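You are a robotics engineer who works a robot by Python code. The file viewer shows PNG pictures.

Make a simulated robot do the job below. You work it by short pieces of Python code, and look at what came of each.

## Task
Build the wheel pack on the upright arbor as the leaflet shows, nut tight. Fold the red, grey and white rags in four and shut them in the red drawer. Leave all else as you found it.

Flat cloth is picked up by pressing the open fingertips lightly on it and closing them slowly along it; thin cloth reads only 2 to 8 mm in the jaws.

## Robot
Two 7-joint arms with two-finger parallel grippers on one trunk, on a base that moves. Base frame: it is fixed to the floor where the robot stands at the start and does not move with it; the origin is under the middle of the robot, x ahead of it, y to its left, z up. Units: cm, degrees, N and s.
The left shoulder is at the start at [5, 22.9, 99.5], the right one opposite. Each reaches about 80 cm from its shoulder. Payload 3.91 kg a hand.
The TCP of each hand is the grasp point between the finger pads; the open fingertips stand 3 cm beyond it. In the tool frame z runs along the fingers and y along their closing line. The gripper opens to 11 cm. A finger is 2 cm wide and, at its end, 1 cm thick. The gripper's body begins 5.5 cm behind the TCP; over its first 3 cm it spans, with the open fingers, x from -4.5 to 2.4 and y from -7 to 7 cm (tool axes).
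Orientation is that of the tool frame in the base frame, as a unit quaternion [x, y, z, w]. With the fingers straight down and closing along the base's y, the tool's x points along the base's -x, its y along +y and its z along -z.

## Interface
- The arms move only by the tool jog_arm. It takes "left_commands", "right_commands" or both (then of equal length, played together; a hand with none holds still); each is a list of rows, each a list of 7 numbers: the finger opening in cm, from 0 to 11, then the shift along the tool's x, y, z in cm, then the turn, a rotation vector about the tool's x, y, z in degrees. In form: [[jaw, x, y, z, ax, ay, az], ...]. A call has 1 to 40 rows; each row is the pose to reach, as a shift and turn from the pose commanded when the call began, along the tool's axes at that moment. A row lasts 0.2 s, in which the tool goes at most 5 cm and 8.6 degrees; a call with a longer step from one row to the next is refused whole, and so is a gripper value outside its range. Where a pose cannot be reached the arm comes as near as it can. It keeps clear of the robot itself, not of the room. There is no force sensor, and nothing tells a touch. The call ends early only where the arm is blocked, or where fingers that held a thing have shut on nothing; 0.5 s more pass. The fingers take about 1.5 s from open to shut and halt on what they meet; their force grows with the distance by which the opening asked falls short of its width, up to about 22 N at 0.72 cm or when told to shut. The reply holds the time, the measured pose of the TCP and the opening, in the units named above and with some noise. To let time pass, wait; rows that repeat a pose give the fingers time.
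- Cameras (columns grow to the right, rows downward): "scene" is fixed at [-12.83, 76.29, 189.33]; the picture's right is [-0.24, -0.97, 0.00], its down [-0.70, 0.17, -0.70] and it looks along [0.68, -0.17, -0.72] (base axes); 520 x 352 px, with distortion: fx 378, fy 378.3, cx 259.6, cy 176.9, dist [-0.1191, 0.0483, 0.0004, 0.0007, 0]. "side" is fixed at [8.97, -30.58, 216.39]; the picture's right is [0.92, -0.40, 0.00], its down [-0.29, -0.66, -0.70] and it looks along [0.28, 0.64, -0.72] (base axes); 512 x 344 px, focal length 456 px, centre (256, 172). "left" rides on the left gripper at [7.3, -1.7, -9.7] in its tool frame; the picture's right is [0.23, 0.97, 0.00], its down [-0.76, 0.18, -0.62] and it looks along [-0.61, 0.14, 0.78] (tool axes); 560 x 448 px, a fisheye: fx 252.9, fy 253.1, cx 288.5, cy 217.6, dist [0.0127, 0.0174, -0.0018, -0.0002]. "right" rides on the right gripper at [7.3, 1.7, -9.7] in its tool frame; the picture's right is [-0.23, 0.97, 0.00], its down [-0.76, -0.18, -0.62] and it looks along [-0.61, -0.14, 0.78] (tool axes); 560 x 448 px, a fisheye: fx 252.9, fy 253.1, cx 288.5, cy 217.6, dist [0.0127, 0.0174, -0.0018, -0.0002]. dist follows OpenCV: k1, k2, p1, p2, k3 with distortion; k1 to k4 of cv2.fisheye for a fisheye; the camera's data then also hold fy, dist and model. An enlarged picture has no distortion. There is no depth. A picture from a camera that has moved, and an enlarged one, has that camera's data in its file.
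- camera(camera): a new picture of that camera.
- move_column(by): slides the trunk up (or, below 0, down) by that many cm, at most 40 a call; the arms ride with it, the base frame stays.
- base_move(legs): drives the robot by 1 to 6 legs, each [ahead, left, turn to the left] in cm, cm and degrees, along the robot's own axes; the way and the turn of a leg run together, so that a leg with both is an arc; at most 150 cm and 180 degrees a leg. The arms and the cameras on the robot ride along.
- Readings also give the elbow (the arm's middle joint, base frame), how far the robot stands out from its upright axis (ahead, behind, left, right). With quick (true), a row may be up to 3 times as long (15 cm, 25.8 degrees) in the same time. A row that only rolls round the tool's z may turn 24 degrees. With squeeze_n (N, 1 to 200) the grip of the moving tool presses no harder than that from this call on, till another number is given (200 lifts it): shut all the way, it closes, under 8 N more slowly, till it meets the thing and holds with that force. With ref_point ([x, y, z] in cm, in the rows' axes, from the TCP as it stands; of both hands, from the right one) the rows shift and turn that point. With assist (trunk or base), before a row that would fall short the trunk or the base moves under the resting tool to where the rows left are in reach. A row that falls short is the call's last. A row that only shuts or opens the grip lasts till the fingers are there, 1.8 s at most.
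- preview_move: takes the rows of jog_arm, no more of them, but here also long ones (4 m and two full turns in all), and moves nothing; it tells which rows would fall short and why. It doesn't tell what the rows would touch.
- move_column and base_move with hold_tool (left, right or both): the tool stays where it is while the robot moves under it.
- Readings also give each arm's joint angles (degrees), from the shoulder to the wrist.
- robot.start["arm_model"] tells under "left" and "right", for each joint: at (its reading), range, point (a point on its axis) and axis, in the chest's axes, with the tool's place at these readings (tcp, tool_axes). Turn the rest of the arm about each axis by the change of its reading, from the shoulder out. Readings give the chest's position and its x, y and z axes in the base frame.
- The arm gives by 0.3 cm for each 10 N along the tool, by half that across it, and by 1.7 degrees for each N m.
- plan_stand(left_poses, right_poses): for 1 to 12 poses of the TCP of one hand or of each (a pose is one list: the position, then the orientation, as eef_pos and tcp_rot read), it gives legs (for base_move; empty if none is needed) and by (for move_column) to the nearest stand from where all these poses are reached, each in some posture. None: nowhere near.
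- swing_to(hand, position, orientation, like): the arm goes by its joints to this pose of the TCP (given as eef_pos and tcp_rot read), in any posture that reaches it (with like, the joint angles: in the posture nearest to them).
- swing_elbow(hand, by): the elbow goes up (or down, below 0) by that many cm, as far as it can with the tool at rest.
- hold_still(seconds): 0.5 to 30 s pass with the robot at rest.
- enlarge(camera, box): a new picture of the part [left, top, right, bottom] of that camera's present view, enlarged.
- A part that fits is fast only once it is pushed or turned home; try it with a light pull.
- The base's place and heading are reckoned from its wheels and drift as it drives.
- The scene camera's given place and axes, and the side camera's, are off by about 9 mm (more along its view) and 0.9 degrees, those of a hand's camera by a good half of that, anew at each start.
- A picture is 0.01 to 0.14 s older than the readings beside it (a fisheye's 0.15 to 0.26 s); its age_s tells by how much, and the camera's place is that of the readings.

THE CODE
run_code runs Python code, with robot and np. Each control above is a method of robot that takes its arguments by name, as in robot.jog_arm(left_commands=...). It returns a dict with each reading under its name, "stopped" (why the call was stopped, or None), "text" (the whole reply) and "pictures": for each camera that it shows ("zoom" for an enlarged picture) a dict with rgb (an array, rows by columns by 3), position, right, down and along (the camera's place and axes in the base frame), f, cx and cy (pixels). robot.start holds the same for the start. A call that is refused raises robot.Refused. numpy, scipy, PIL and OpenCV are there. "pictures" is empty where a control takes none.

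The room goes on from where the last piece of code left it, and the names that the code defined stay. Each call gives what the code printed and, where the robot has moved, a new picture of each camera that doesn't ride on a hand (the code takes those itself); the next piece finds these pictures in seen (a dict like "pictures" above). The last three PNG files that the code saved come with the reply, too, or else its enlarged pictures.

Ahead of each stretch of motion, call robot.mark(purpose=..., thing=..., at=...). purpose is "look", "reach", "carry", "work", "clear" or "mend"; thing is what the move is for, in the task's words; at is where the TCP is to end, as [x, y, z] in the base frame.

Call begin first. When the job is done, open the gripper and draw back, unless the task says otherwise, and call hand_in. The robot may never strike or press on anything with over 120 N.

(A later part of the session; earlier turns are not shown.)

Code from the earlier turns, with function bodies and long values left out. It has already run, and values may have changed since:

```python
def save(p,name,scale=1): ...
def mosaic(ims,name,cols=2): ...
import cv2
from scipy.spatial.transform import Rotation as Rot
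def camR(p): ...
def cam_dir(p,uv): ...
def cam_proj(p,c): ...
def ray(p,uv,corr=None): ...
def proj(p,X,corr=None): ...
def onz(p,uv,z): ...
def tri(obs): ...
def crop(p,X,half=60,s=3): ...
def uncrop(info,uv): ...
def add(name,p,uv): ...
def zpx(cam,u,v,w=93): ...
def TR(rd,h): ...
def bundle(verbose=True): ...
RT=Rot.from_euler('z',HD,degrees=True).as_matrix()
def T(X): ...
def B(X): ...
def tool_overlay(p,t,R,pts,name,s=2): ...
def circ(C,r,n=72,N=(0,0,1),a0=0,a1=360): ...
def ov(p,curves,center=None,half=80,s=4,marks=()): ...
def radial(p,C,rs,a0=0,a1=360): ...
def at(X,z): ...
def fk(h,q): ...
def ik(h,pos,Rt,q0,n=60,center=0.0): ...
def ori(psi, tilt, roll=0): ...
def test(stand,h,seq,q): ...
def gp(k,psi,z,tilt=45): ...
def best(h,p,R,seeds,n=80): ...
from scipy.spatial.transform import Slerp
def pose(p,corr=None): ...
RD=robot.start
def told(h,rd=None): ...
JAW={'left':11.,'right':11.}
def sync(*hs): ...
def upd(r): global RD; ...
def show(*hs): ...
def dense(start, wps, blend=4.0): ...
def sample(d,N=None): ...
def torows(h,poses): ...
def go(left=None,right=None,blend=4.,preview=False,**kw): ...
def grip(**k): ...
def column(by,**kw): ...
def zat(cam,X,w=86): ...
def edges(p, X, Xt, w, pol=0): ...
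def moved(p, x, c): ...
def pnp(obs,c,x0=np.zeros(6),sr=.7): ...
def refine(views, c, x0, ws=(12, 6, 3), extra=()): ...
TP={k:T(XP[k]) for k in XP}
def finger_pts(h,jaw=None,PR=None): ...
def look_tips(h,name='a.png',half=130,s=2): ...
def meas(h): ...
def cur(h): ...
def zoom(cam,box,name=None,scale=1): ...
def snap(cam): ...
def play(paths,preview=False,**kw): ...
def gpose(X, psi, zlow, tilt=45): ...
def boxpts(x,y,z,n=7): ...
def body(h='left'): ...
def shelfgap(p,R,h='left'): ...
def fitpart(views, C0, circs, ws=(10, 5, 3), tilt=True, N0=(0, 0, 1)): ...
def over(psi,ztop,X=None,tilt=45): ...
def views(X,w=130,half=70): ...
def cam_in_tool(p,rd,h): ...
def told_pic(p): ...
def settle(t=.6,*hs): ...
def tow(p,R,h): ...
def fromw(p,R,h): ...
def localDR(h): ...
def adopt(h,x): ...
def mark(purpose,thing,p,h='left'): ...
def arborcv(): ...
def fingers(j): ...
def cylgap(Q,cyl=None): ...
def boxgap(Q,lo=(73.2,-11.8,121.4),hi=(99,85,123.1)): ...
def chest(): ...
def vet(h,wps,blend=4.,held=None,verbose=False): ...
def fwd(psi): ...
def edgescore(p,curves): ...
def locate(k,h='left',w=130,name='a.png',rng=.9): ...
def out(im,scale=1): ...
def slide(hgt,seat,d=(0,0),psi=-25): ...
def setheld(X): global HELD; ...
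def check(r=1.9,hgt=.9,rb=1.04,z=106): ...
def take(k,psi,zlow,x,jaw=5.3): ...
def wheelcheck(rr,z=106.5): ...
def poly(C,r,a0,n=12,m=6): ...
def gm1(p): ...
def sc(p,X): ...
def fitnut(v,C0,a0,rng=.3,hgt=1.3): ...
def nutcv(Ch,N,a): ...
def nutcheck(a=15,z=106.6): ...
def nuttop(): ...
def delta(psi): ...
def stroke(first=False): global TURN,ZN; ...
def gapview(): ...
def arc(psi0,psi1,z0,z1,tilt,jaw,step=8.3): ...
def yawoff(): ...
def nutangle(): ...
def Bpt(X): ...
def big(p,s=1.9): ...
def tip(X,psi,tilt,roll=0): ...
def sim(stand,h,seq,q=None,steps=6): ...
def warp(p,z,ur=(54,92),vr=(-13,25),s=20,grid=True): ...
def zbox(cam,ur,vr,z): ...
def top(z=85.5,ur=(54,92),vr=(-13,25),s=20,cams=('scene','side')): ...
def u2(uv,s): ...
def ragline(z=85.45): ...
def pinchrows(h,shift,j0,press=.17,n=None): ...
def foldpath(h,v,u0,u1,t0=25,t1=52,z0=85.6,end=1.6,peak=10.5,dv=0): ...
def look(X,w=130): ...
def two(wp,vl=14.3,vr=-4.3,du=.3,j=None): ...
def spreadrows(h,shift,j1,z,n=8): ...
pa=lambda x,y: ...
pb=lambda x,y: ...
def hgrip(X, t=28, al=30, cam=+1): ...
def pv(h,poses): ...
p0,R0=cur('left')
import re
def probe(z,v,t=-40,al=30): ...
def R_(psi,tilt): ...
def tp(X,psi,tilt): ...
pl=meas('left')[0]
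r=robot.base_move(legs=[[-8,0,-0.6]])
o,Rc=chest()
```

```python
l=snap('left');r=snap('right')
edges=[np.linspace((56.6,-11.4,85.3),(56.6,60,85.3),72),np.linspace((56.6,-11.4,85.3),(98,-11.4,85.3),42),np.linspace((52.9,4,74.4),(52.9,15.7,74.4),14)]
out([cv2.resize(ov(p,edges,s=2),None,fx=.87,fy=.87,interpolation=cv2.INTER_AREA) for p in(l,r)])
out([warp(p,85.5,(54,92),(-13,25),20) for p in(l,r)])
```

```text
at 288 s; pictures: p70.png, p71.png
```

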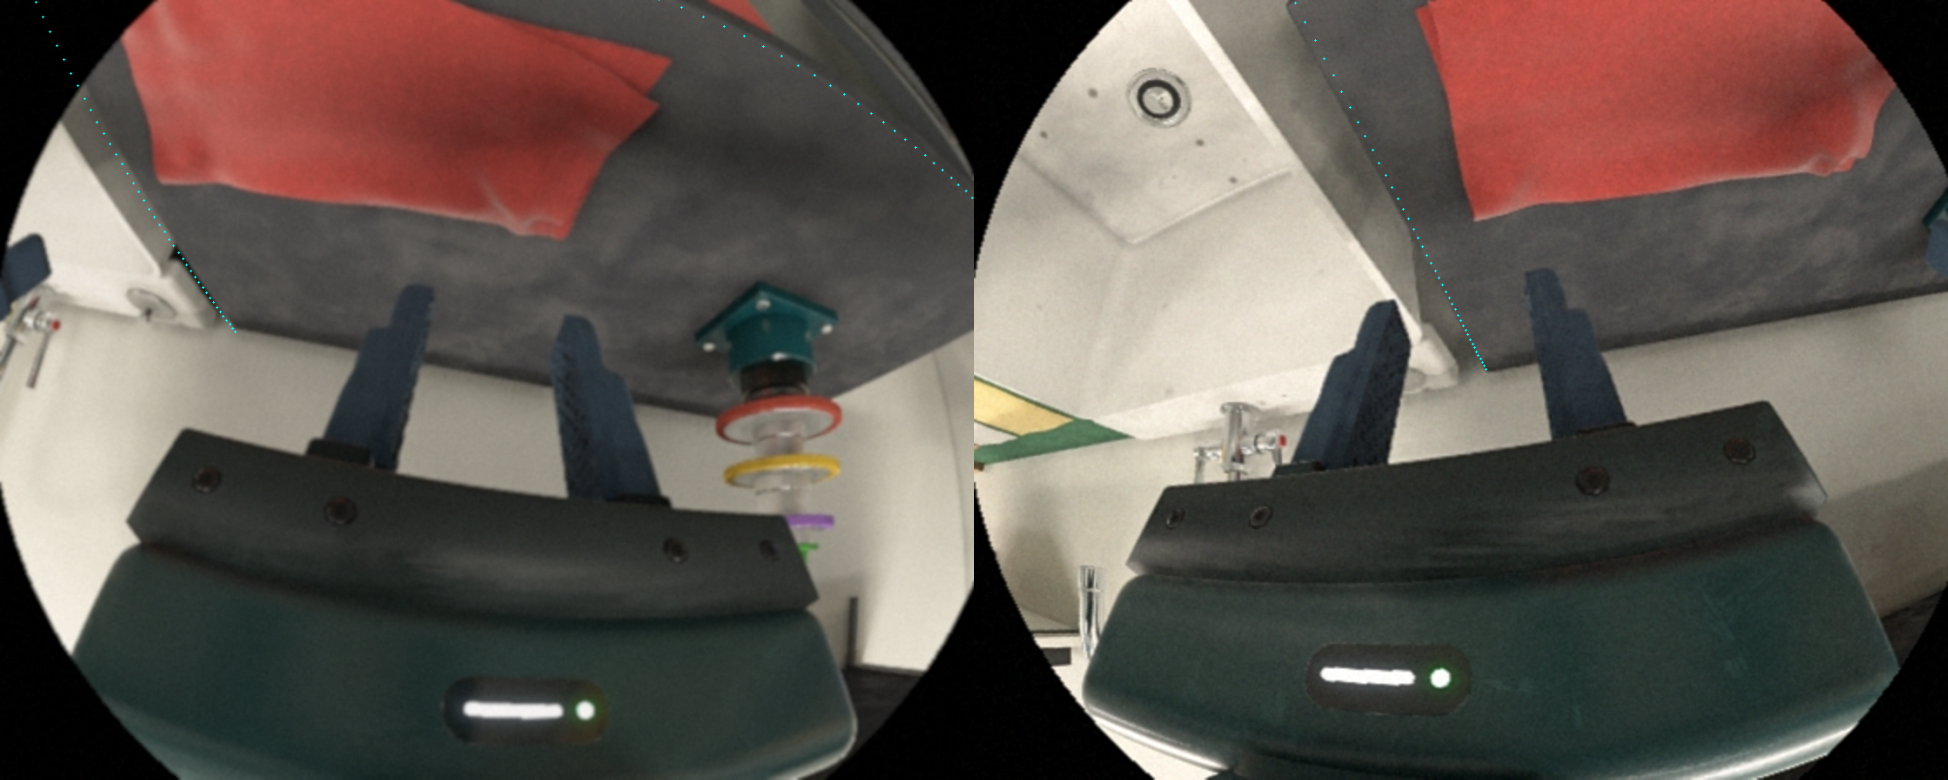

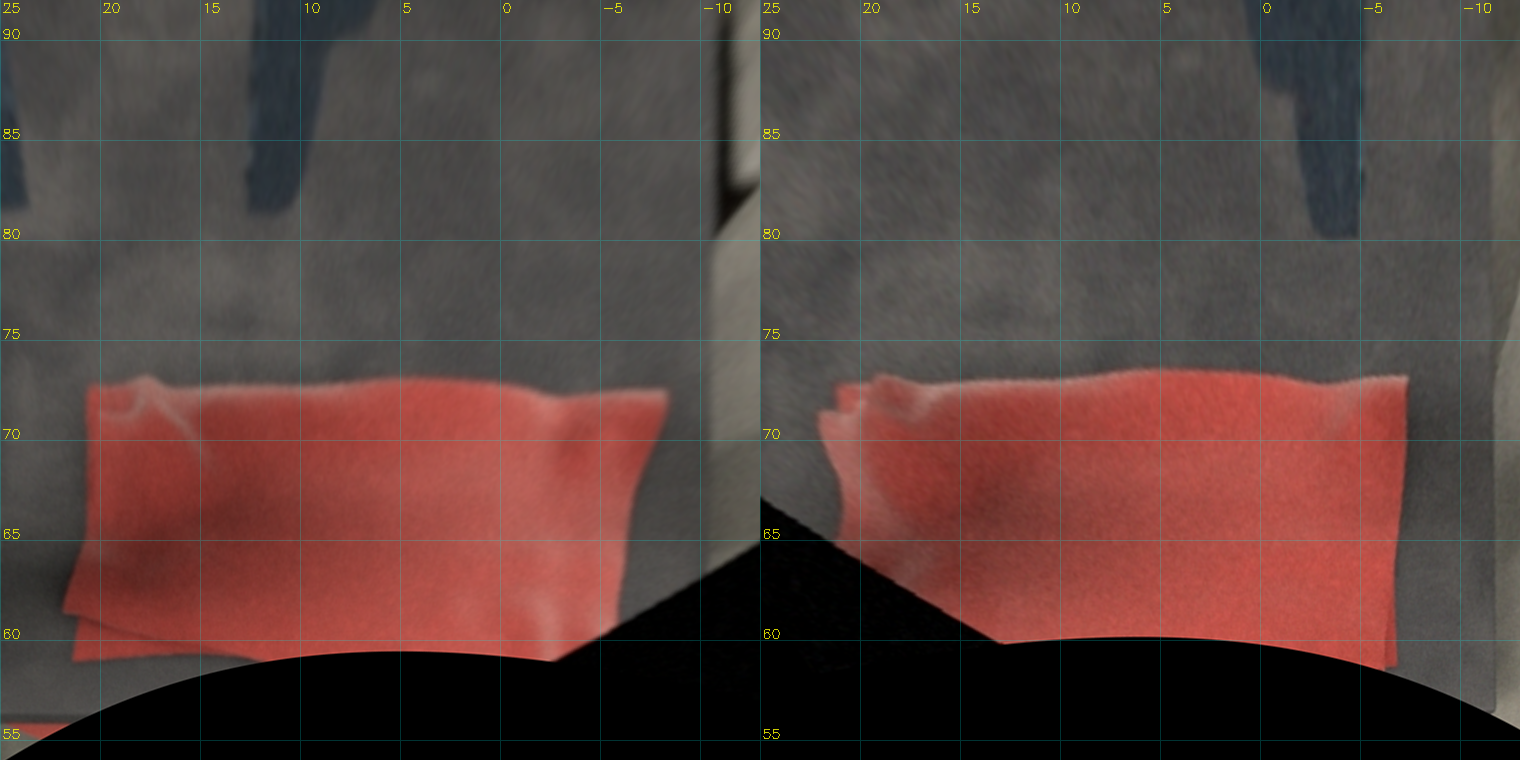

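```python
DO=[0.]   # how far the drawer is open
def boxes():
    d=DO[0]
    b={'table':((56.6,-11.4,82.7),(98,60.2,85.3)),'shelf':((73.2,-11.8,121.4),(99,85,123.1)),'front':((56.6-d,-6.6,70.1),(58.4-d,26.4,82.6))}
    if d>0: b.update({'sideL':((58.4-d,24.6,70.1),(57,26,81)),'sideR':((58.4-d,-6.2,70.1),(57,-4.8,81))})
    return b
def vet2(left=None,right=None,blend=4.,verbose=False):
    ds={h:dense((*cur(h),JAW[h]),w,blend) for h,w in(('left',left),('right',right)) if w}
    N=max(max(int(np.ceil(d['t'][-1])),1) for d in ds.values());PS={h:sample(d,N) for h,d in ds.items()}
    for h in('left','right'):
        if h not in PS: PS[h]=[(*cur(h),JAW[h])]*N
    return vetp(PS,list(ds),verbose)
def vetp(PS,hs=None,verbose=False):
    from scipy.spatial.distance import cdist
    o,Rc=chest();pts={};N=len(next(iter(PS.values())))
    for h in PS:
        q=np.array(RD[h+'_joint angles']);g={};pts[h]=[];qs=[]
        for k,(p,R,j) in enumerate(PS[h]):
            pt,Rt=fromw(p,R,h);q,e,P=ik(h,Rc.T@(pt-o),Rc.T@Rt,q,25);qs.append(q)
            W=np.array([tow(o+Rc@x,np.eye(3),h)[0] for x in P[[3,5]]]);fa=np.linspace(W[0],W[1],12)
            Q=p+body(h)@R.T;F=p+fingers(j)@R.T;pts[h].append((np.r_[Q,F],fa))
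            c={'ik':-e,'arbor':min(cylgap(Q),cylgap(F),cylgap(fa)-4.5)}
            for n,(lo,hi) in boxes().items(): c[n]=min(boxgap(Q,lo,hi),boxgap(fa,lo,hi)-4.5);c[n+'.f']=boxgap(F,lo,hi)
            for n,x in c.items():
                if n not in g or x<g[n][0]: g[n]=(round(float(x),1),k)
            if verbose: print(h,k,p,q.round(),round(e,1))
        if hs is None or h in hs: print(h,N,'rows',{n:x for n,x in g.items() if x[0]<4},'q range',np.min(qs,0).round(),np.max(qs,0).round())
    if len(PS)==2:
        d=[min(cdist(a[0],b[0]).min(),cdist(a[1],b[0]).min()-4.2,cdist(a[0],b[1]).min()-4.2,cdist(a[1],b[1]).min()-8.4) for a,b in zip(pts['left'],pts['right'])]
        print('hand-hand %.1f at row %d'%(min(d),np.argmin(d)))
BAR=np.array([52.9,11.0,74.4]);Rh=hgrip(BAR,35,40)[1];Ph=BAR-1.2*Rh[:,2]
wpH=[(np.array([48,18,93.]),Slerp([0,1],Rot.from_matrix([cur('left')[1],Rh]))(.55).as_matrix(),3.5,4),(Ph-8*Rh[:,2],Rh,2.8,4),(Ph-4.5*Rh[:,2],Rh,2.8,2.5)]
vet2(left=wpH+[(Ph,Rh,2.8,1.5)])
go(left=wpH+[(Ph,Rh,2.8,1.5)],preview=True)
p0,R0=cur('left')
print(pv('left',[(w[0],w[1]) for w in wpH]+[(Ph,Rh)]+[(Ph-[d,0,0],Rh) for d in(10,18,21,23,24,25,26,27)]))
```

```text
left 20 rows {'ik': (-0.0, 19), 'table': (1.8, 19), 'table.f': (3.9, 12), 'front': (0.8, 19), 'front.f': (0.2, 19)} q range [  60.   33. -122.   91.  -23.  -74.   42.] [ 90.  54. -97. 133.  58. -14.  75.]
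hand-hand 11.2 at row 0
every row is in reach
left hand would fall short: row 8, 9, 10, 11, 12 (row 8: the arm would meet the robot's body; short by 2.0 cm and 0.0 degrees; no clear posture reaches the last pose from here; it does with the base -7.1 cm ahead and 7.1 to the left; with assist the robot looks for a place from which the rows are in reach)
at 288 s; pictures: scene, side
```

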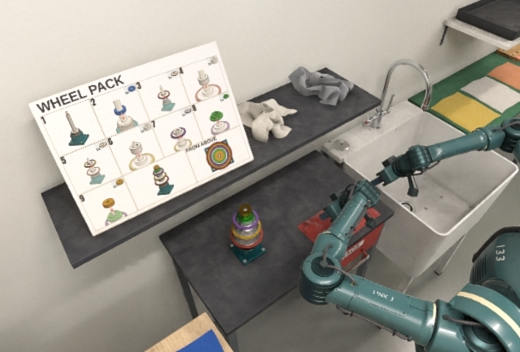

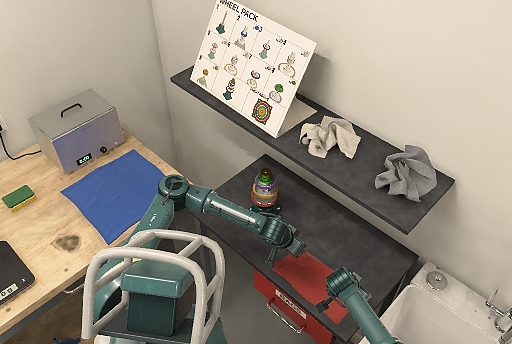

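```python
for v,t,al in((13.3,35,40),(13.3,35,50),(13.3,38,55),(13.3,30,35),(13.3,32,45)):
    Bq=np.array([52.9,v,74.4]);Rq=hgrip(Bq,t,al)[1];Pq=Bq-1.3*Rq[:,2]
    ds_=[10,18,20,21,22,23,24,25,26,27]
    tx=pv('left',[(wpH[0][0],wpH[0][1]),(Pq-6*Rq[:,2],Rq),(Pq,Rq)]+[(Pq-[d,0,0],Rq) for d in ds_])
    m=re.search(r'\(row (\d+): ([^;]*); short by ([\d.]+) cm',tx)
    Q=Pq+body('left')@Rq.T;F=Pq+fingers(2.6)@Rq.T
    print(v,t,al,(ds_[int(m.group(1))-4],m.group(2),m.group(3)) if m else tx,'body gap %.1f finger gap %.1f'%(56.6-Q[:,0].max(),56.6-F[:,0].max()))
```

```text
13.3 35 40 (22, "the arm would meet the robot's body", '1.0') body gap 0.9 finger gap 0.4
13.3 35 50 (22, "the arm would meet the robot's body", '0.9') body gap 0.2 finger gap 0.4
13.3 38 55 (22, "the arm would meet the robot's body", '1.2') body gap 0.2 finger gap 0.5
13.3 30 35 (22, "the arm would meet the robot's body", '0.4') body gap 0.6 finger gap 0.4
13.3 32 45 (22, "the arm would meet the robot's body", '0.6') body gap 0.3 finger gap 0.4
at 288 s; pictures: scene, side
```

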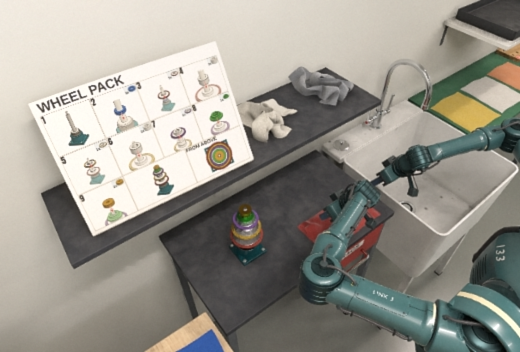

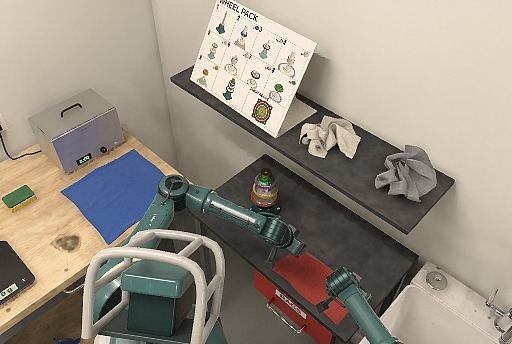

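```python
BAR=np.array([52.9,11.0,74.4]);Rh=hgrip(BAR,31,25)[1];Ph=BAR-1.3*Rh[:,2]
wpH=[(np.array([49,16,93.]),Slerp([0,1],Rot.from_matrix([cur('left')[1],Rh]))(.55).as_matrix(),3.5,4),(Ph-9*Rh[:,2],Rh,2.7,4),(Ph-4*Rh[:,2],Rh,2.7,2.5)]
vet2(left=wpH+[(Ph,Rh,2.7,1.5)])
mark('reach','red drawer handle',Ph)
go(left=wpH)
l=snap('left')
bar=[np.linspace((52.9,4,74.4),(52.9,15.7,74.4),14),np.linspace((56.6,3.0,74.4),(53.6,3.0,74.4),5),np.linspace((56.6,16.9,74.4),(53.6,16.9,74.4),5),np.linspace((56.6,-6.6,70.1),(56.6,26.4,70.1),40)]
out(ov(l,bar+finger_pts('left'),s=2,marks=[TP[k] for k in('labBL','labTL','labBR','labTR')]))
out(look_tips('left',half=170))
```

```text
left 20 rows {'ik': (-0.0, 19), 'table': (1.4, 19), 'front': (1.2, 19), 'front.f': (0.3, 19)} q range [  71.   28. -129.   97.    7.  -74.   30.] [ 90.  44. -97. 130.  58. -32.  75.]
hand-hand 11.0 at row 2
left t=291.5 at [50.45 13.21 78.46] off [ 0.03 -0.03 -0.06] rot off [-0.18 -0.11  0.13] jaw 2.69 q [  75.   33. -127.  106.    7.  -36.   32.] elbow [ 39.  45. 112.]
at 291 s; pictures: scene, side, p72.png, p73.png
```

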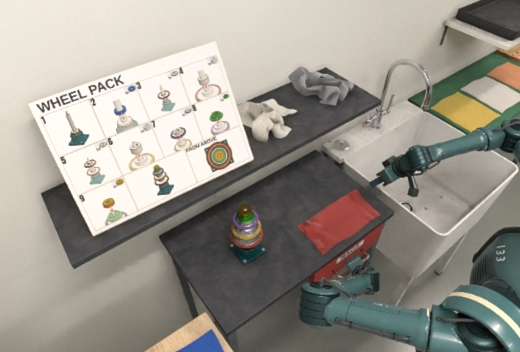

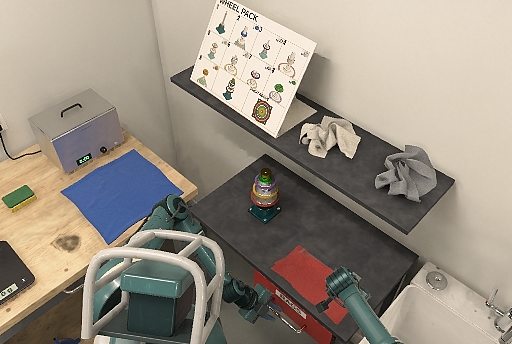

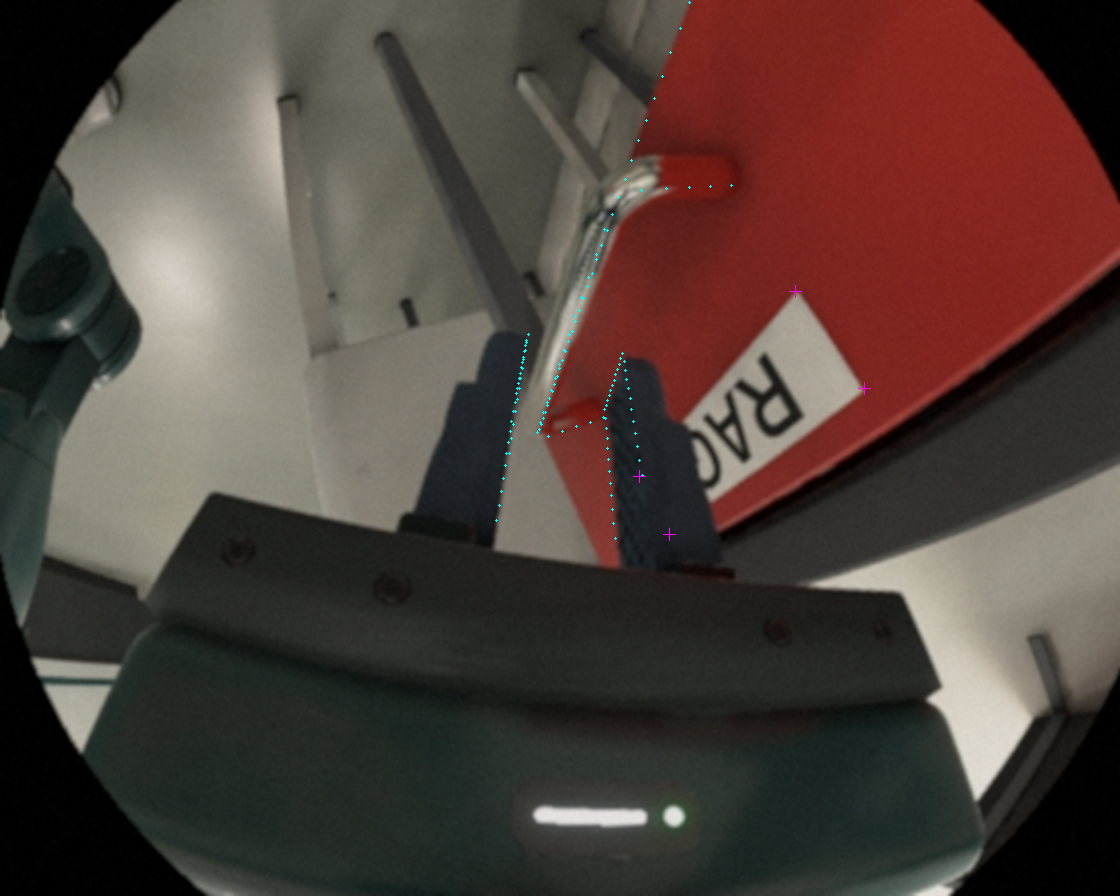

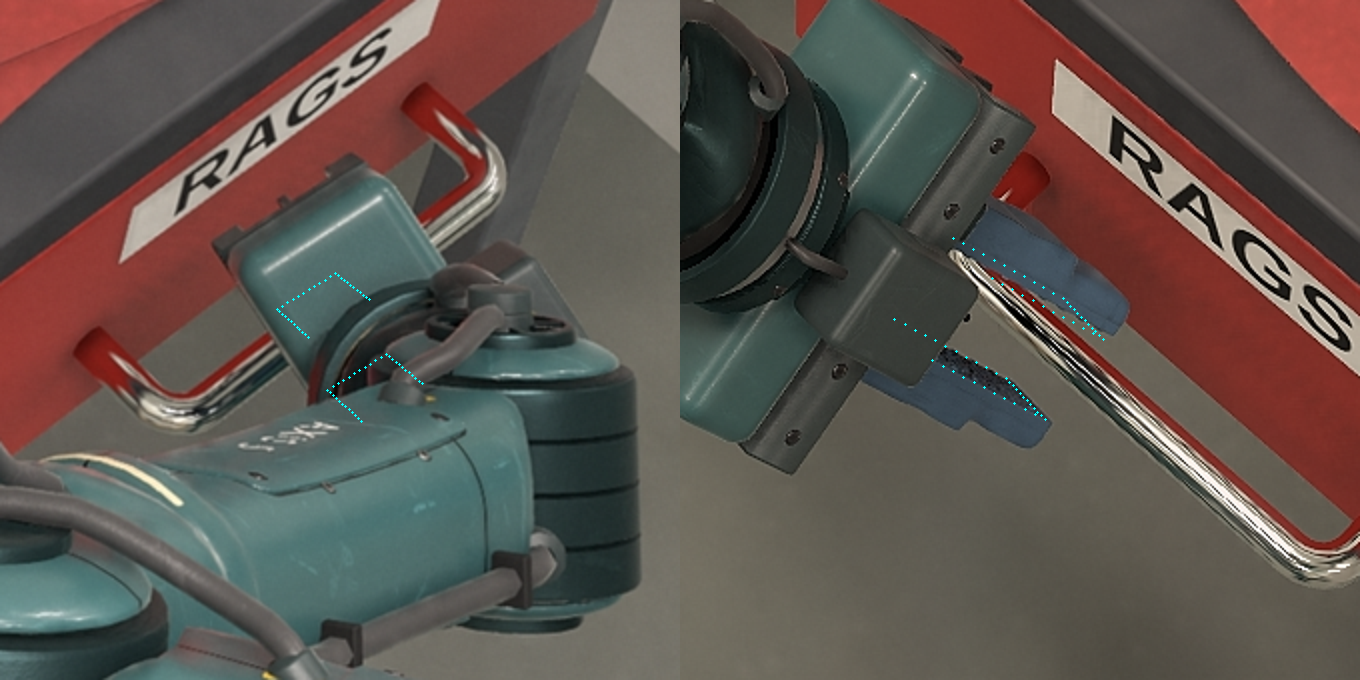

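```python
Ph=Ph-.08*Rh[:,1]
go(left=[(Ph,Rh,2.5,1.6)])
grip(left=0,squeeze_n=200)
if RD['left_opening']>.7:
    mark('work','red drawer',Ph-[20.8,0,0])
    ok=go(left=[(Ph-[3,0,0],Rh,0,1.5),(Ph-[15,0,0],Rh,0,2.6),(Ph-[20.8,0,0],Rh,0,1.0)],blend=0)
    print(ok)
a=zat('scene',(45,9,76),150);b=zat('side',(45,9,76),150)
out([big(a,1.85),big(b,1.85)])
out(big(snap('left'),1.7))
```

```text
left t=292.9 at [52.22 11.52 75.35] off [-0.   -0.03 -0.02] rot off [-0.14 -0.11  0.04] jaw 2.4 q [  71.   28. -126.   97.    7.  -32.   32.] elbow [ 39.  42. 109.]
left t=293.7 at [52.14 11.54 75.31] off [-0.08 -0.01 -0.06] rot off [ 0.2  -0.1  -0.41] jaw 1.18 q [  71.   28. -126.   97.    7.  -32.   32.] elbow [ 39.  42. 110.]
left t=296.9 at [31.79 11.62 75.05] off [ 0.37  0.07 -0.32] rot off [ 0.94 -0.16 -0.57] jaw 1.18 q [  50.   34. -126.  121.  -16.  -64.   34.] elbow [ 33.  45. 102.]
True
at 297 s; pictures: scene, side, p74.png, p75.png
```

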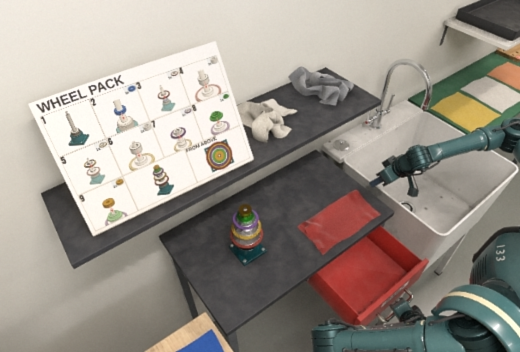

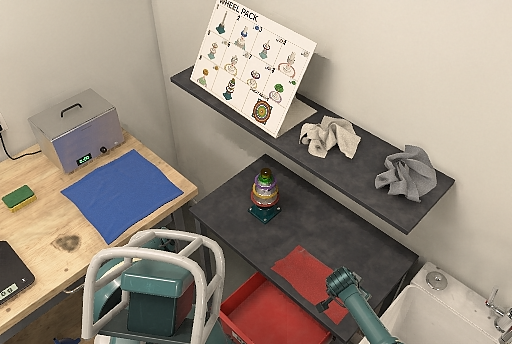

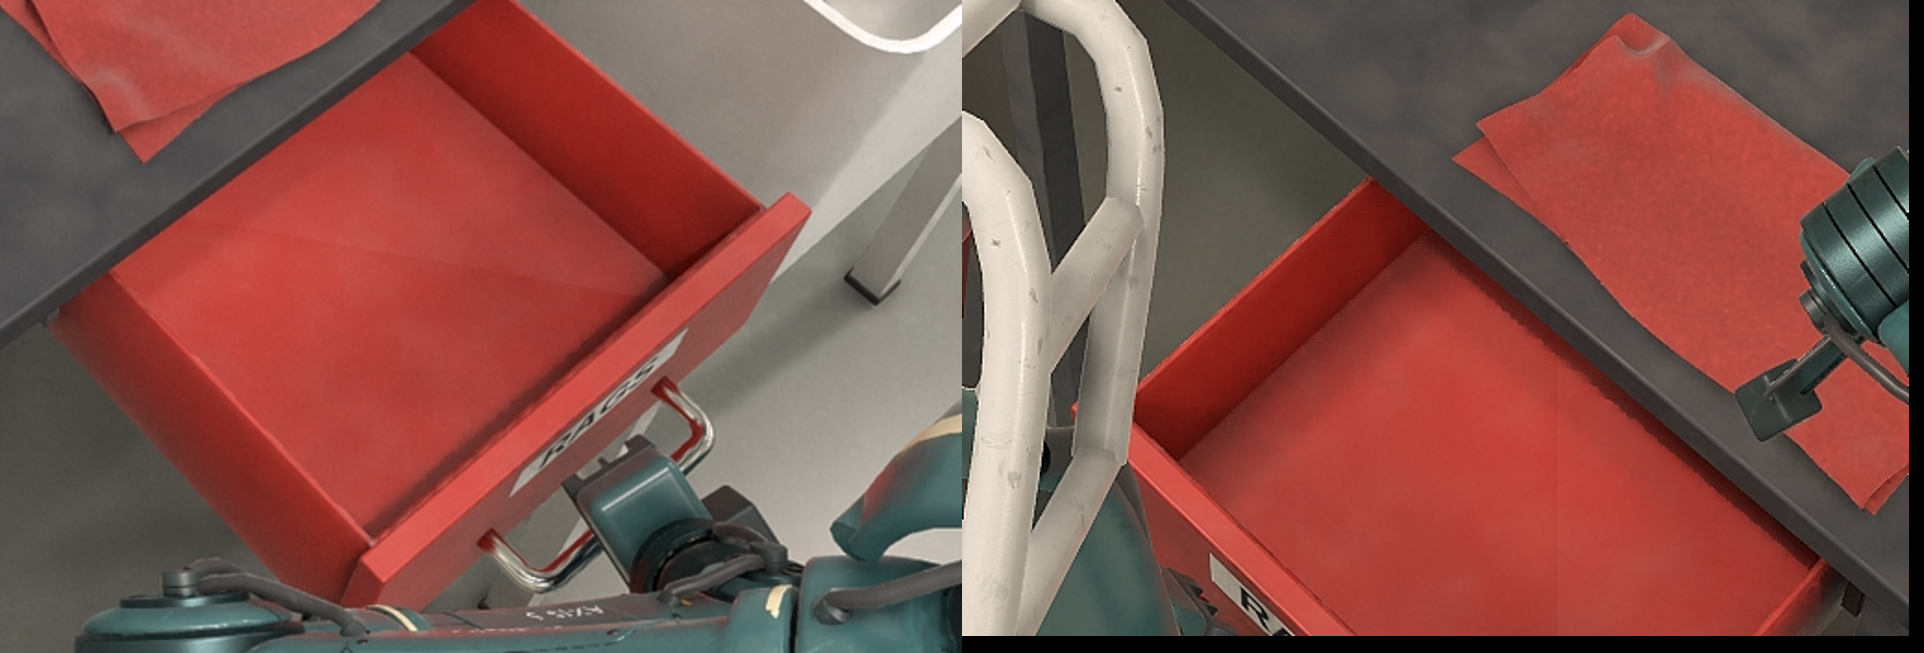

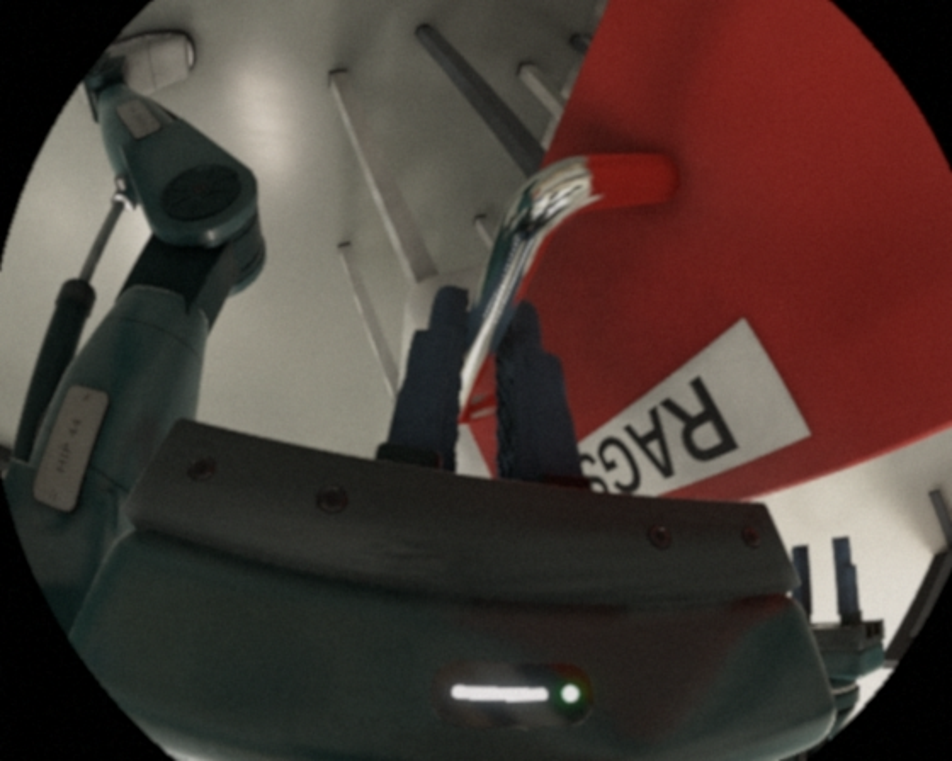

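```python
def plane_hit(p,uv,ax,val):
    o,d=ray(p,uv);d=d[0];return o+d*(val-o[ax])/d[ax]
def line2(p1,uvs1,p2,uvs2):
    # a line along u seen in two cameras -> (v,z)
    A=[];bb=[]
    for p,uvs in((p1,uvs1),(p2,uvs2)):
        for uv in uvs:
            o,d=ray(p,uv);d=d[0];n=np.array([-d[2],d[1]]);n/=np.linalg.norm(n);A.append(n);bb.append(n@o[1:])
    return np.linalg.lstsq(np.array(A),np.array(bb),rcond=None)[0]
Lw=line2(a,[pa(108,272),pa(365,540)],b,[pb(1369,181),pb(1140,389)]);Rw=line2(a,[pa(497,0),pa(761,209)],b,[pb(1820,560),pb(1745,632)])
print('left wall top',Lw,'right wall top',Rw)
print('floor L',plane_hit(b,pb(1428,232),1,Lw[0]-.1),plane_hit(b,pb(1178,462),1,Lw[0]-.1))
print('floor R',plane_hit(a,pa(412,53),1,Rw[0]+.1),plane_hit(a,pa(668,278),1,Rw[0]+.1))
print('front top',plane_hit(a,pa(811,211),1,-6.6),plane_hit(a,pa(791,193),1,-6.6),plane_hit(a,pa(361,555),1,26.4),plane_hit(a,pa(383,582),1,26.4))
print('label',plane_hit(a,pa(508,497),2,77.86),plane_hit(a,pa(688,328),2,80.86))
ps=top(85.5,(54,80),(-13,25),24)
```

```text
left wall top [25.18 81.16] right wall top [-5.11 81.29]
floor L [61.82 25.08 70.13] [42.05 25.08 70.42]
floor R [60.3  -5.01 71.29] [40.86 -5.01 71.05]
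front top [36.63 -6.6  82.3 ] [37.92 -6.6  82.42] [38.27 26.4  82.21] [36.8 26.4 81.9]
label [36.65 16.23 77.86] [36.54  3.28 80.86]
at 297 s; pictures: p76.png
```

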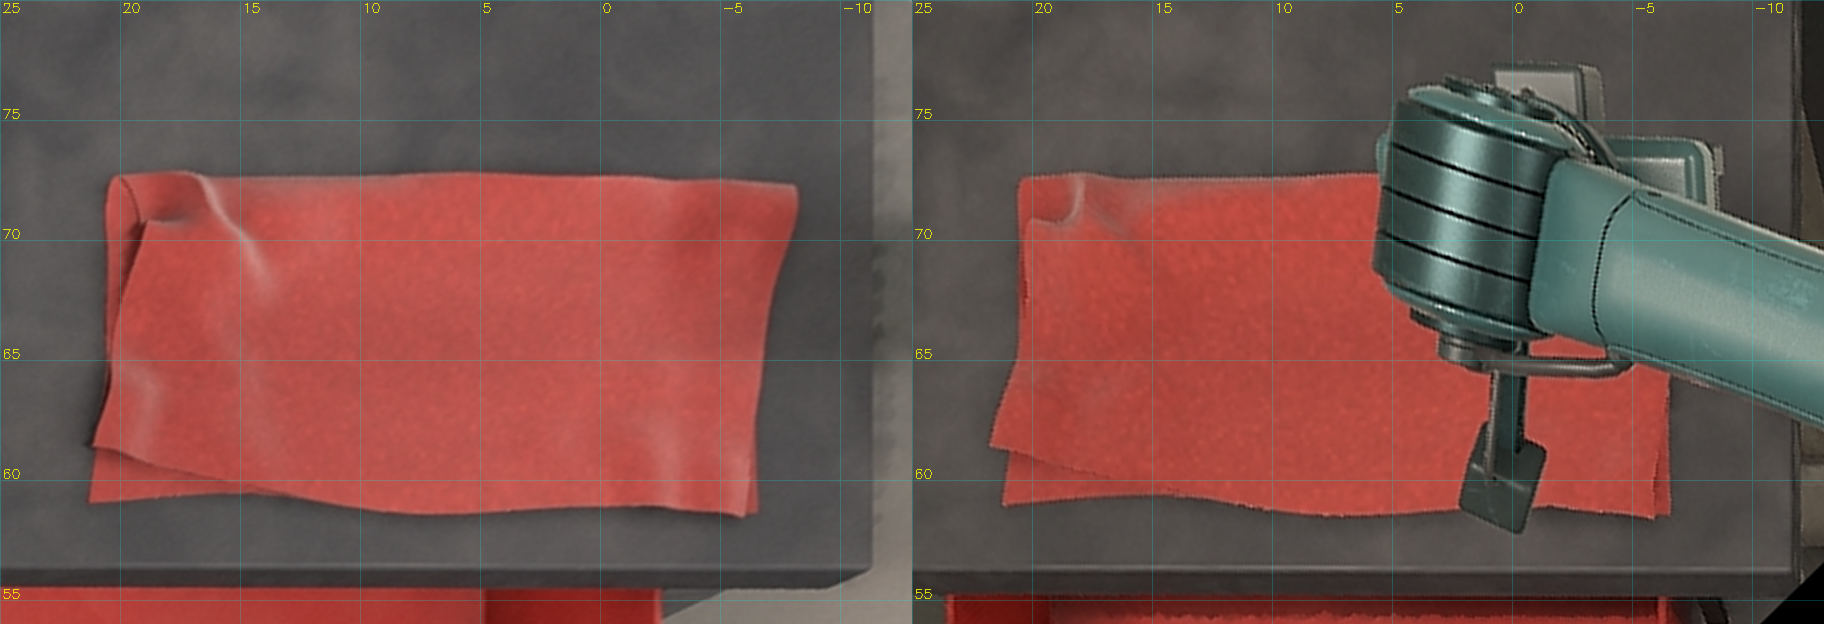

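```python
DO[0]=20.
def boxes():
    d=DO[0]
    b={'table':((56.6,-11.4,82.7),(98,60.2,85.3)),'shelf':((73.2,-11.8,121.4),(99,85,123.1)),'front':((56.6-d,-6.6,70.1),(58.2-d,26.4,82.3))}
    if d>0: b.update({'sideL':((58.2-d,25.0,70.1),(66,25.4,81.2)),'sideR':((58.2-d,-5.4,70.1),(66,-5.0,81.2))})
    return b
def body(h='left'):
    s=-1 if h=='left' else 1
    a=np.linspace(0,2*np.pi,16,endpoint=False);ring=lambda r,z:np.c_[r*np.cos(a),r*np.sin(a),np.full(16,z)]
    al=np.array([-.61,-.14*s,.78]);rt=np.array([-.23*s,.97,0]);dn=np.array([-.76,-.18*s,-.62]);c=np.array([7.3,1.7*s,-9.7])
    cam=np.array([c+i*rt+j*dn-k*al for i in(-1.6,0,1.6) for j in(-1.6,0,1.6) for k in(0,1.4,2.8)])
    return np.r_[boxpts((-2.4,2.4),(-5.6,5.6),(-10.5,-5.5)),boxpts((-4.5,-2.4),(-1.7,1.7),(-10,-6.5),4),ring(3.8,-11),ring(3.8,-13.5),ring(4.2,-17),ring(4.8,-19),ring(4,-22),cam,np.linspace((3.8,s*.8,-13.5),c-2*al,5)]
Pr=meas('left')[0]
Rm=Slerp([0,1],Rot.from_matrix([Rh,ori(0,28)]))
wpR=[(Pr+[0,0,.3],Rh,1.4,1),(Pr+[0,0,.2]-.45*Rh[:,1],Rh,3.4,.3),(Pr+[-.5,0,4],Rh,3.4,2),(Pr+[-.3,0,11.5],Rh,3.4,3),(np.array([40,14,91.]),Rm(.3).as_matrix(),3.6,4),(np.array([48,20,95.]),Rm(.8).as_matrix(),3.6,4)]
vet2(left=wpR,blend=[0,0,2,3,4]);go(left=wpR,blend=[0,0,2,3,4],preview=True)
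# joint-space path of the right wrist's flip
o,Rc=chest()
def q_for(h,p,R,q0):
    pt,Rt=fromw(p,R,h);return ik(h,Rc.T@(pt-o),Rc.T@Rt,q0,80)
def jpath(h,q0,q1,n=10):
    for a_ in np.linspace(0,1,n+1):
        q=q0+a_*(q1-q0);p,R,P,_=fk(h,q);p,R=tow(o+Rc@p,Rc@R,h);Q=np.r_[p+body(h)@R.T,p+fingers(4)@R.T]
        print(round(a_,1),p.round(),'fingers',R[:,2].round(2),'shelf %.1f'%boxgap(Q),'zmin %.1f'%Q[:,2].min(),'v',Q[:,1].min().round(),Q[:,1].max().round(),'u',Q[:,0].max().round())
q0=np.array(RD['right_joint angles'])
PF,RF=tip((62,-3,96),180,-18)
q1,e,_=q_for('right',PF,RF,np.array([90,20,-95,80,80,-75,-120.]));print(q0,q1.round(),e)
jpath('right',q0,q1)
```

```text
left 19 rows {'ik': (-0.2, 8), 'front': (2.1, 0), 'front.f': (0.9, 2)} q range [  49.   34. -126.  122.  -17.  -84.   28.] [ 66.  49. -86. 143.  37. -63.  69.]
hand-hand 18.1 at row 17
left hand would fall short: row 8 (row 8: the arm would meet the robot's body; short by 1.5 cm and 3.0 degrees; another posture of the arm reaches the last pose; with assist the robot looks for a place from which the rows are in reach)
[  93.3   35.3  -99.8  102.8 -118.3   71.7 -105.1] [  92.   26.  -97.   92.   75.  -76. -112.] 0.003396067928938456
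0.0 [ 63.  -7. 100.] fingers [ 0.5  -0.   -0.87] shelf 15.6 zmin 97.1 v -13.0 -1.0 u 65.0
0.1 [ 59.  -0. 100.] fingers [ 0.3   0.33 -0.89] shelf 15.6 zmin 95.6 v -11.0 4.0 u 61.0
0.2 [ 57.   6. 102.] fingers [ 0.15  0.63 -0.76] shelf 15.2 zmin 97.9 v -11.0 10.0 u 60.0
0.3 [ 56.  10. 107.] fingers [ 0.13  0.84 -0.52] shelf 14.7 zmin 102.4 v -10.0 15.0 u 60.0
0.4 [ 59.  12. 112.] fingers [ 0.23  0.93 -0.27] shelf 11.7 zmin 107.4 v -10.0 16.0 u 63.0
0.5 [ 63.  12. 115.] fingers [ 0.43  0.89 -0.11] shelf 8.1 zmin 109.9 v -9.0 16.0 u 67.0
0.6 [ 67.  10. 115.] fingers [ 0.65  0.75 -0.1 ] shelf 4.6 zmin 111.0 v -10.0 14.0 u 72.0
0.7 [ 71.   6. 112.] fingers [ 0.8   0.55 -0.24] shelf 5.6 zmin 109.4 v -9.0 11.0 u 75.0
0.8 [ 71.   2. 108.] fingers [ 0.8   0.33 -0.49] shelf 4.8 zmin 105.4 v -9.0 7.0 u 75.0
0.9 [ 68.  -1. 103.] fingers [ 0.63  0.14 -0.76] shelf 5.4 zmin 99.6 v -8.0 4.0 u 71.0
1.0 [62. -3. 99.] fingers [ 0.31  0.   -0.95] shelf 9.7 zmin 96.0 v -9.0 3.0 u 69.0
at 297 s; pictures: scene, side
```

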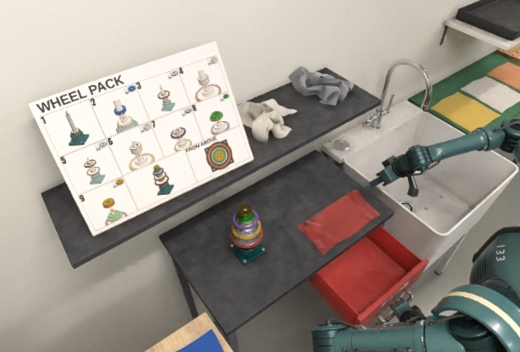

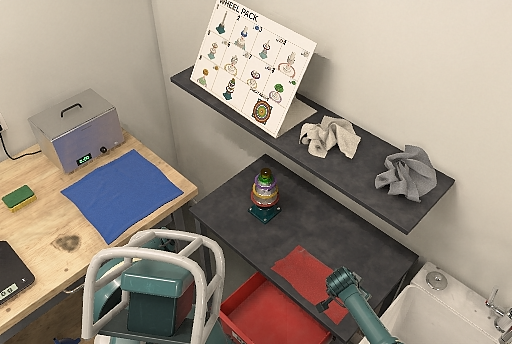

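```python
R2=hgrip(BAR,12,18)[1];R3=hgrip(BAR,5,8)[1]
Rm=Slerp([0,1],Rot.from_matrix([R3,ori(0,28)]))
wpR=[(Pr+[0,0,.3],Rh,1.4,1),(Pr+[0,0,.2]-.45*Rh[:,1],Rh,3.4,.3),(Pr+[-.5,0,3.3],Rh,3.4,2),(Pr+[.2,-.5,8],R2,3.4,3),(Pr+[2,-.5,13],R3,3.4,3),(np.array([42,12,92.]),Rm(.4).as_matrix(),3.6,4),(np.array([50,12,94.]),Rm(.85).as_matrix(),3.6,4)]
bl=[0,0,1,2,3,4]
vet2(left=wpR,blend=bl);go(left=wpR,blend=bl,preview=True)
PF,RF=tip((54,-6,95),180,-15)
for g in([90,20,-95,100,80,-75,-100.],):
    q1,e,_=q_for('right',PF,RF,np.array(g));print(q0,q1.round(),e)
    jpath('right',q0,q1)
```

```text
left 23 rows {'ik': (-0.0, 22), 'front': (2.1, 0), 'front.f': (0.6, 8)} q range [  49.   29. -126.  120.  -17.  -86.   23.] [ 76.  35. -91. 134.  55. -63.  78.]
hand-hand 9.8 at row 22
every row is in reach
[  93.3   35.3  -99.8  102.8 -118.3   71.7 -105.1] [  93.   36. -100.  111.   75.  -78. -103.] 4.6251049204030005e-05
0.0 [ 63.  -7. 100.] fingers [ 0.5  -0.   -0.87] shelf 15.6 zmin 97.1 v -13.0 -1.0 u 65.0
0.1 [ 58.  -0. 100.] fingers [ 0.29  0.34 -0.89] shelf 16.3 zmin 95.5 v -12.0 4.0 u 61.0
0.2 [ 55.   5. 102.] fingers [ 0.13  0.64 -0.76] shelf 16.7 zmin 97.8 v -12.0 10.0 u 59.0
0.3 [ 54.  10. 107.] fingers [ 0.08  0.85 -0.52] shelf 17.1 zmin 102.2 v -11.0 14.0 u 58.0
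0.4 [ 55.  11. 111.] fingers [ 0.18  0.94 -0.28] shelf 15.0 zmin 107.2 v -11.0 15.0 u 59.0
0.5 [ 58.  11. 114.] fingers [ 0.37  0.92 -0.12] shelf 12.4 zmin 109.7 v -11.0 15.0 u 63.0
0.6 [ 62.   9. 114.] fingers [ 0.59  0.8  -0.12] shelf 8.8 zmin 110.2 v -11.0 13.0 u 67.0
0.7 [ 65.   5. 111.] fingers [ 0.74  0.61 -0.28] shelf 10.6 zmin 108.6 v -11.0 10.0 u 69.0
0.8 [ 64.   1. 106.] fingers [ 0.75  0.4  -0.53] shelf 10.4 zmin 103.6 v -11.0 6.0 u 68.0
0.9 [ 61.  -2. 101.] fingers [ 0.58  0.19 -0.79] shelf 11.5 zmin 98.1 v -11.0 2.0 u 64.0
1.0 [54. -6. 98.] fingers [ 0.26  0.   -0.97] shelf 15.3 zmin 95.0 v -12.0 -0.0 u 62.0
at 297 s; pictures: scene, side
```

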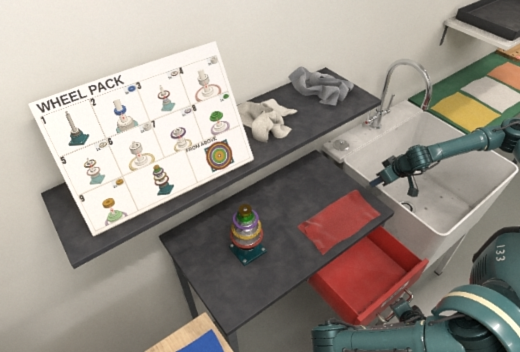

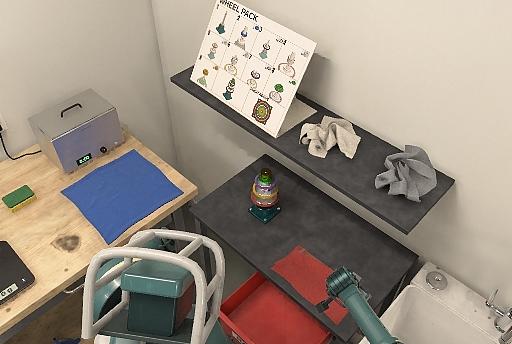

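```python
mark('clear','red drawer handle',wpR[1][0])
go(left=wpR[:2],blend=0)
def swing(h,p,R,q):
    pt,Rt=fromw(p,R,h)
    r=robot.swing_to(hand=h,position=[float(x) for x in B(pt)],orientation=[float(x) for x in Rot.from_matrix(RT@Rt).as_quat()],like=[float(x) for x in q]);upd(r);sync(h);show(h);return r
mark('reach','red rag',PF,'right')
try:
    r=swing('right',PF,RF,q1);print(r['text'][:200])
except robot.Refused as e: print(e)
```

```text
left t=297.9 at [31.37 11.61 75.  ] off [-0.04 -0.02 -0.02] rot off [ 0.12 -0.05 -0.17] jaw 3.43 q [  49.   34. -126.  122.  -17.  -63.   35.] elbow [ 32.  45. 101.]
right t=302.8 at [54.13 -5.97 98.2 ] off [0. 0. 0.] rot off [0. 0. 0.] jaw 4.18 q [  92.   37.  -98.  111.   74.  -79. -103.] elbow [ 39. -33. 120.]
time: 302.8
left_eef_pos: [24.33, 23.27, 74.62]
left_tcp_rot: [0.559, 0.759, 0.108, 0.316]
left_opening: 3.43
left_joint angles: [48.7, 34.1, -125.8, 121.4, -17.4, -63.2, 34.7]
left_elbow: [12.01, 54.
at 303 s; pictures: scene, side
```

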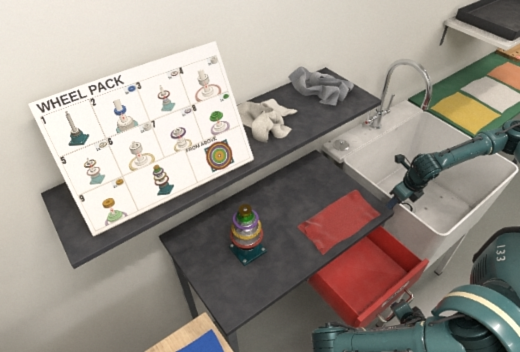

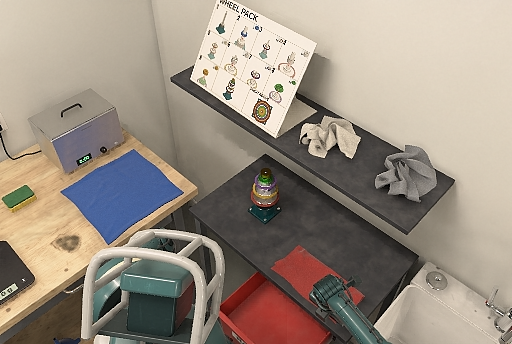

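```python
def lean(R,lam,ax=(0,1,0)):
    # lean the fingers toward +u by lam (about v)
    return Rot.from_rotvec(-np.radians(lam)*np.array(ax,float)).as_matrix()@R
def tipc(X,R): return np.array(X,float)-3*R[:,2],R
def pair(C,yaw,s=10.6,tl=4,tr=4,lam=0):
    # C: middle between the two fingertips; yaw 0: left near/right far, -90: side by side
    d=fwd(yaw)*s/2
    return tipc(np.array(C)-d,lean(ori(yaw,tl),lam)),tipc(np.array(C)+d,lean(ori(yaw+180,tr),lam))
def pw(seq,j=None):
    L=[];Rr=[]
    for a_,sp in seq:
        l_,r_=pair(*a_);L.append((*l_,j,sp));Rr.append((*r_,j,sp))
    return L,Rr
seq=[((65.8,6.9,85.6),-4,10.6,11,-4,0),((65.8,6.9,93),-4,10.6,10,-3,0),((61,7.5,100),-10,10.6,8,-1,0),((53,9,100),-40,10.6,5,3,0),((44,10,97),-75,10.6,4,4,0),((39.5,10,92),-90,10.6,4,4,0),((39.7,10,83),-90,10.6,4,4,0),((46,10,79),-90,10.6,4,4,5),((53.5,10,72.3),-90,10.6,4,4,20)]
for st in((12.3,6.5,120),):
    sim(st,'left',[(str(i),pair(*s_)[0]) for i,s_ in enumerate(seq)],np.array([76,20,-80,100,55,-86,75.]))
    sim(st,'right',[(str(i),pair(*s_)[1]) for i,s_ in enumerate(seq)])
from scipy.spatial.distance import cdist
for s_ in seq:
    (pl,Rl),(pr,Rr)=pair(*s_);QL=pl+body('left')@Rl.T;QR=pr+body('right')@Rr.T
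    print(s_[0],'hands %.1f'%cdist(QL,QR).min(),{n:round(min(boxgap(QL,*bx),boxgap(QR,*bx)),1) for n,bx in boxes().items()})
out(look_tips('right',half=170))
rr=snap('right');out(warp(rr,85.5,(54,92),(-13,25),20))
```

```text
left   0         [ 68.  15. -85.  88.  59. -84.  69.] err 0.0 elbow [ 46.  36. 109.] shelf 17.1
left   1         [ 75.  16. -81.  92.  66. -92.  70.] err 0.0 elbow [ 47.  36. 112.] shelf 13.2
left   2         [  80.   19.  -75.  103.   75. -101.   71.] err 0.0 elbow [ 47.  38. 115.] shelf 15.8
left   3         [  78.   29.  -74.  120.   82. -101.   48.] err 0.0 elbow [ 45.  43. 115.] shelf 21.0
left   4         [ 74.  36. -77. 133.  82. -97.  19.] err 0.0 elbow [ 43.  46. 113.] shelf 26.3
left   5         [ 69.  37. -84. 137.  73. -93.   7.] err 0.0 elbow [ 41.  47. 111.] shelf 29.0
left   6         [ 60.  38. -94. 129.  57. -84.   3.] err 0.0 elbow [ 39.  47. 107.] shelf 32.3
left   7         [ 59.  36. -95. 117.  52. -77.  -5.] err 0.0 elbow [ 40.  46. 106.] shelf 30.7
left   8         [ 54.  32. -99. 102.  31. -65.  -4.] err 0.0 elbow [ 39.  44. 104.] shelf 33.8
right  0         [  79.   -3.  -97.   42.   84.  -75. -130.] err 0.0 elbow [ 48. -13. 114.] shelf 9.8
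right  1         [  86.   -1.  -94.   46.   87.  -83. -128.] err 0.0 elbow [ 48. -14. 118.] shelf 2.7
right  2         [  93.    6.  -91.   64.   92.  -91. -112.] err 0.0 elbow [ 48. -18. 121.] shelf 2.6
right  3         [ 92.  17. -89.  90.  95. -90. -66.] err 0.0 elbow [ 48. -23. 121.] shelf 10.5
right  4         [ 90.  23. -92. 118.  90. -84. -10.] err 0.0 elbow [ 47. -27. 120.] shelf 22.6
right  5         [ 85.  21. -98. 128.  78. -81.  18.] err 0.0 elbow [ 47. -26. 117.] shelf 25.1
right  6         [  75.   20. -108.  121.   65.  -74.   16.] err 0.0 elbow [ 46. -25. 112.] shelf 27.1
right  7         [  74.   20. -111.  110.   60.  -69.    9.] err 0.0 elbow [ 46. -25. 111.] shelf 26.9
right  8         [  67.   16. -116.   95.   39.  -61.   12.] err 0.0 elbow [ 45. -23. 108.] shelf 28.7
(65.8, 6.9, 85.6) hands 2.8 {'table': np.float64(8.2), 'shelf': np.float64(10.6), 'front': np.float64(17.3), 'sideL': np.float64(17.1), 'sideR': np.float64(14.1)}
(65.8, 6.9, 93) hands 2.8 {'table': np.float64(15.7), 'shelf': np.float64(3.2), 'front': np.float64(23.7), 'sideL': np.float64(23.0), 'sideR': np.float64(20.9)}
(61, 7.5, 100) hands 2.8 {'table': np.float64(23.0), 'shelf': np.float64(2.6), 'front': np.float64(28.9), 'sideL': np.float64(28.8), 'sideR': np.float64(27.9)}
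(53, 9, 100) hands 3.0 {'table': np.float64(23.1), 'shelf': np.float64(10.5), 'front': np.float64(26.4), 'sideL': np.float64(27.8), 'sideR': np.float64(27.5)}
(44, 10, 97) hands 2.9 {'table': np.float64(20.6), 'shelf': np.float64(22.8), 'front': np.float64(23.0), 'sideL': np.float64(24.7), 'sideR': np.float64(24.7)}
(39.5, 10, 92) hands 2.9 {'table': np.float64(18.9), 'shelf': np.float64(29.8), 'front': np.float64(18.0), 'sideL': np.float64(20.3), 'sideR': np.float64(20.3)}
(39.7, 10, 83) hands 2.9 {'table': np.float64(12.8), 'shelf': np.float64(32.4), 'front': np.float64(9.0), 'sideL': np.float64(12.1), 'sideR': np.float64(12.1)}
(46, 10, 79) hands 2.9 {'table': np.float64(6.3), 'shelf': np.float64(30.7), 'front': np.float64(4.7), 'sideL': np.float64(8.6), 'sideR': np.float64(8.6)}
(53.5, 10, 72.3) hands 2.9 {'table': np.float64(0.9), 'shelf': np.float64(34.5), 'front': np.float64(5.4), 'sideL': np.float64(0.8), 'sideR': np.float64(0.8)}
at 303 s; pictures: p77.png, p78.png
```

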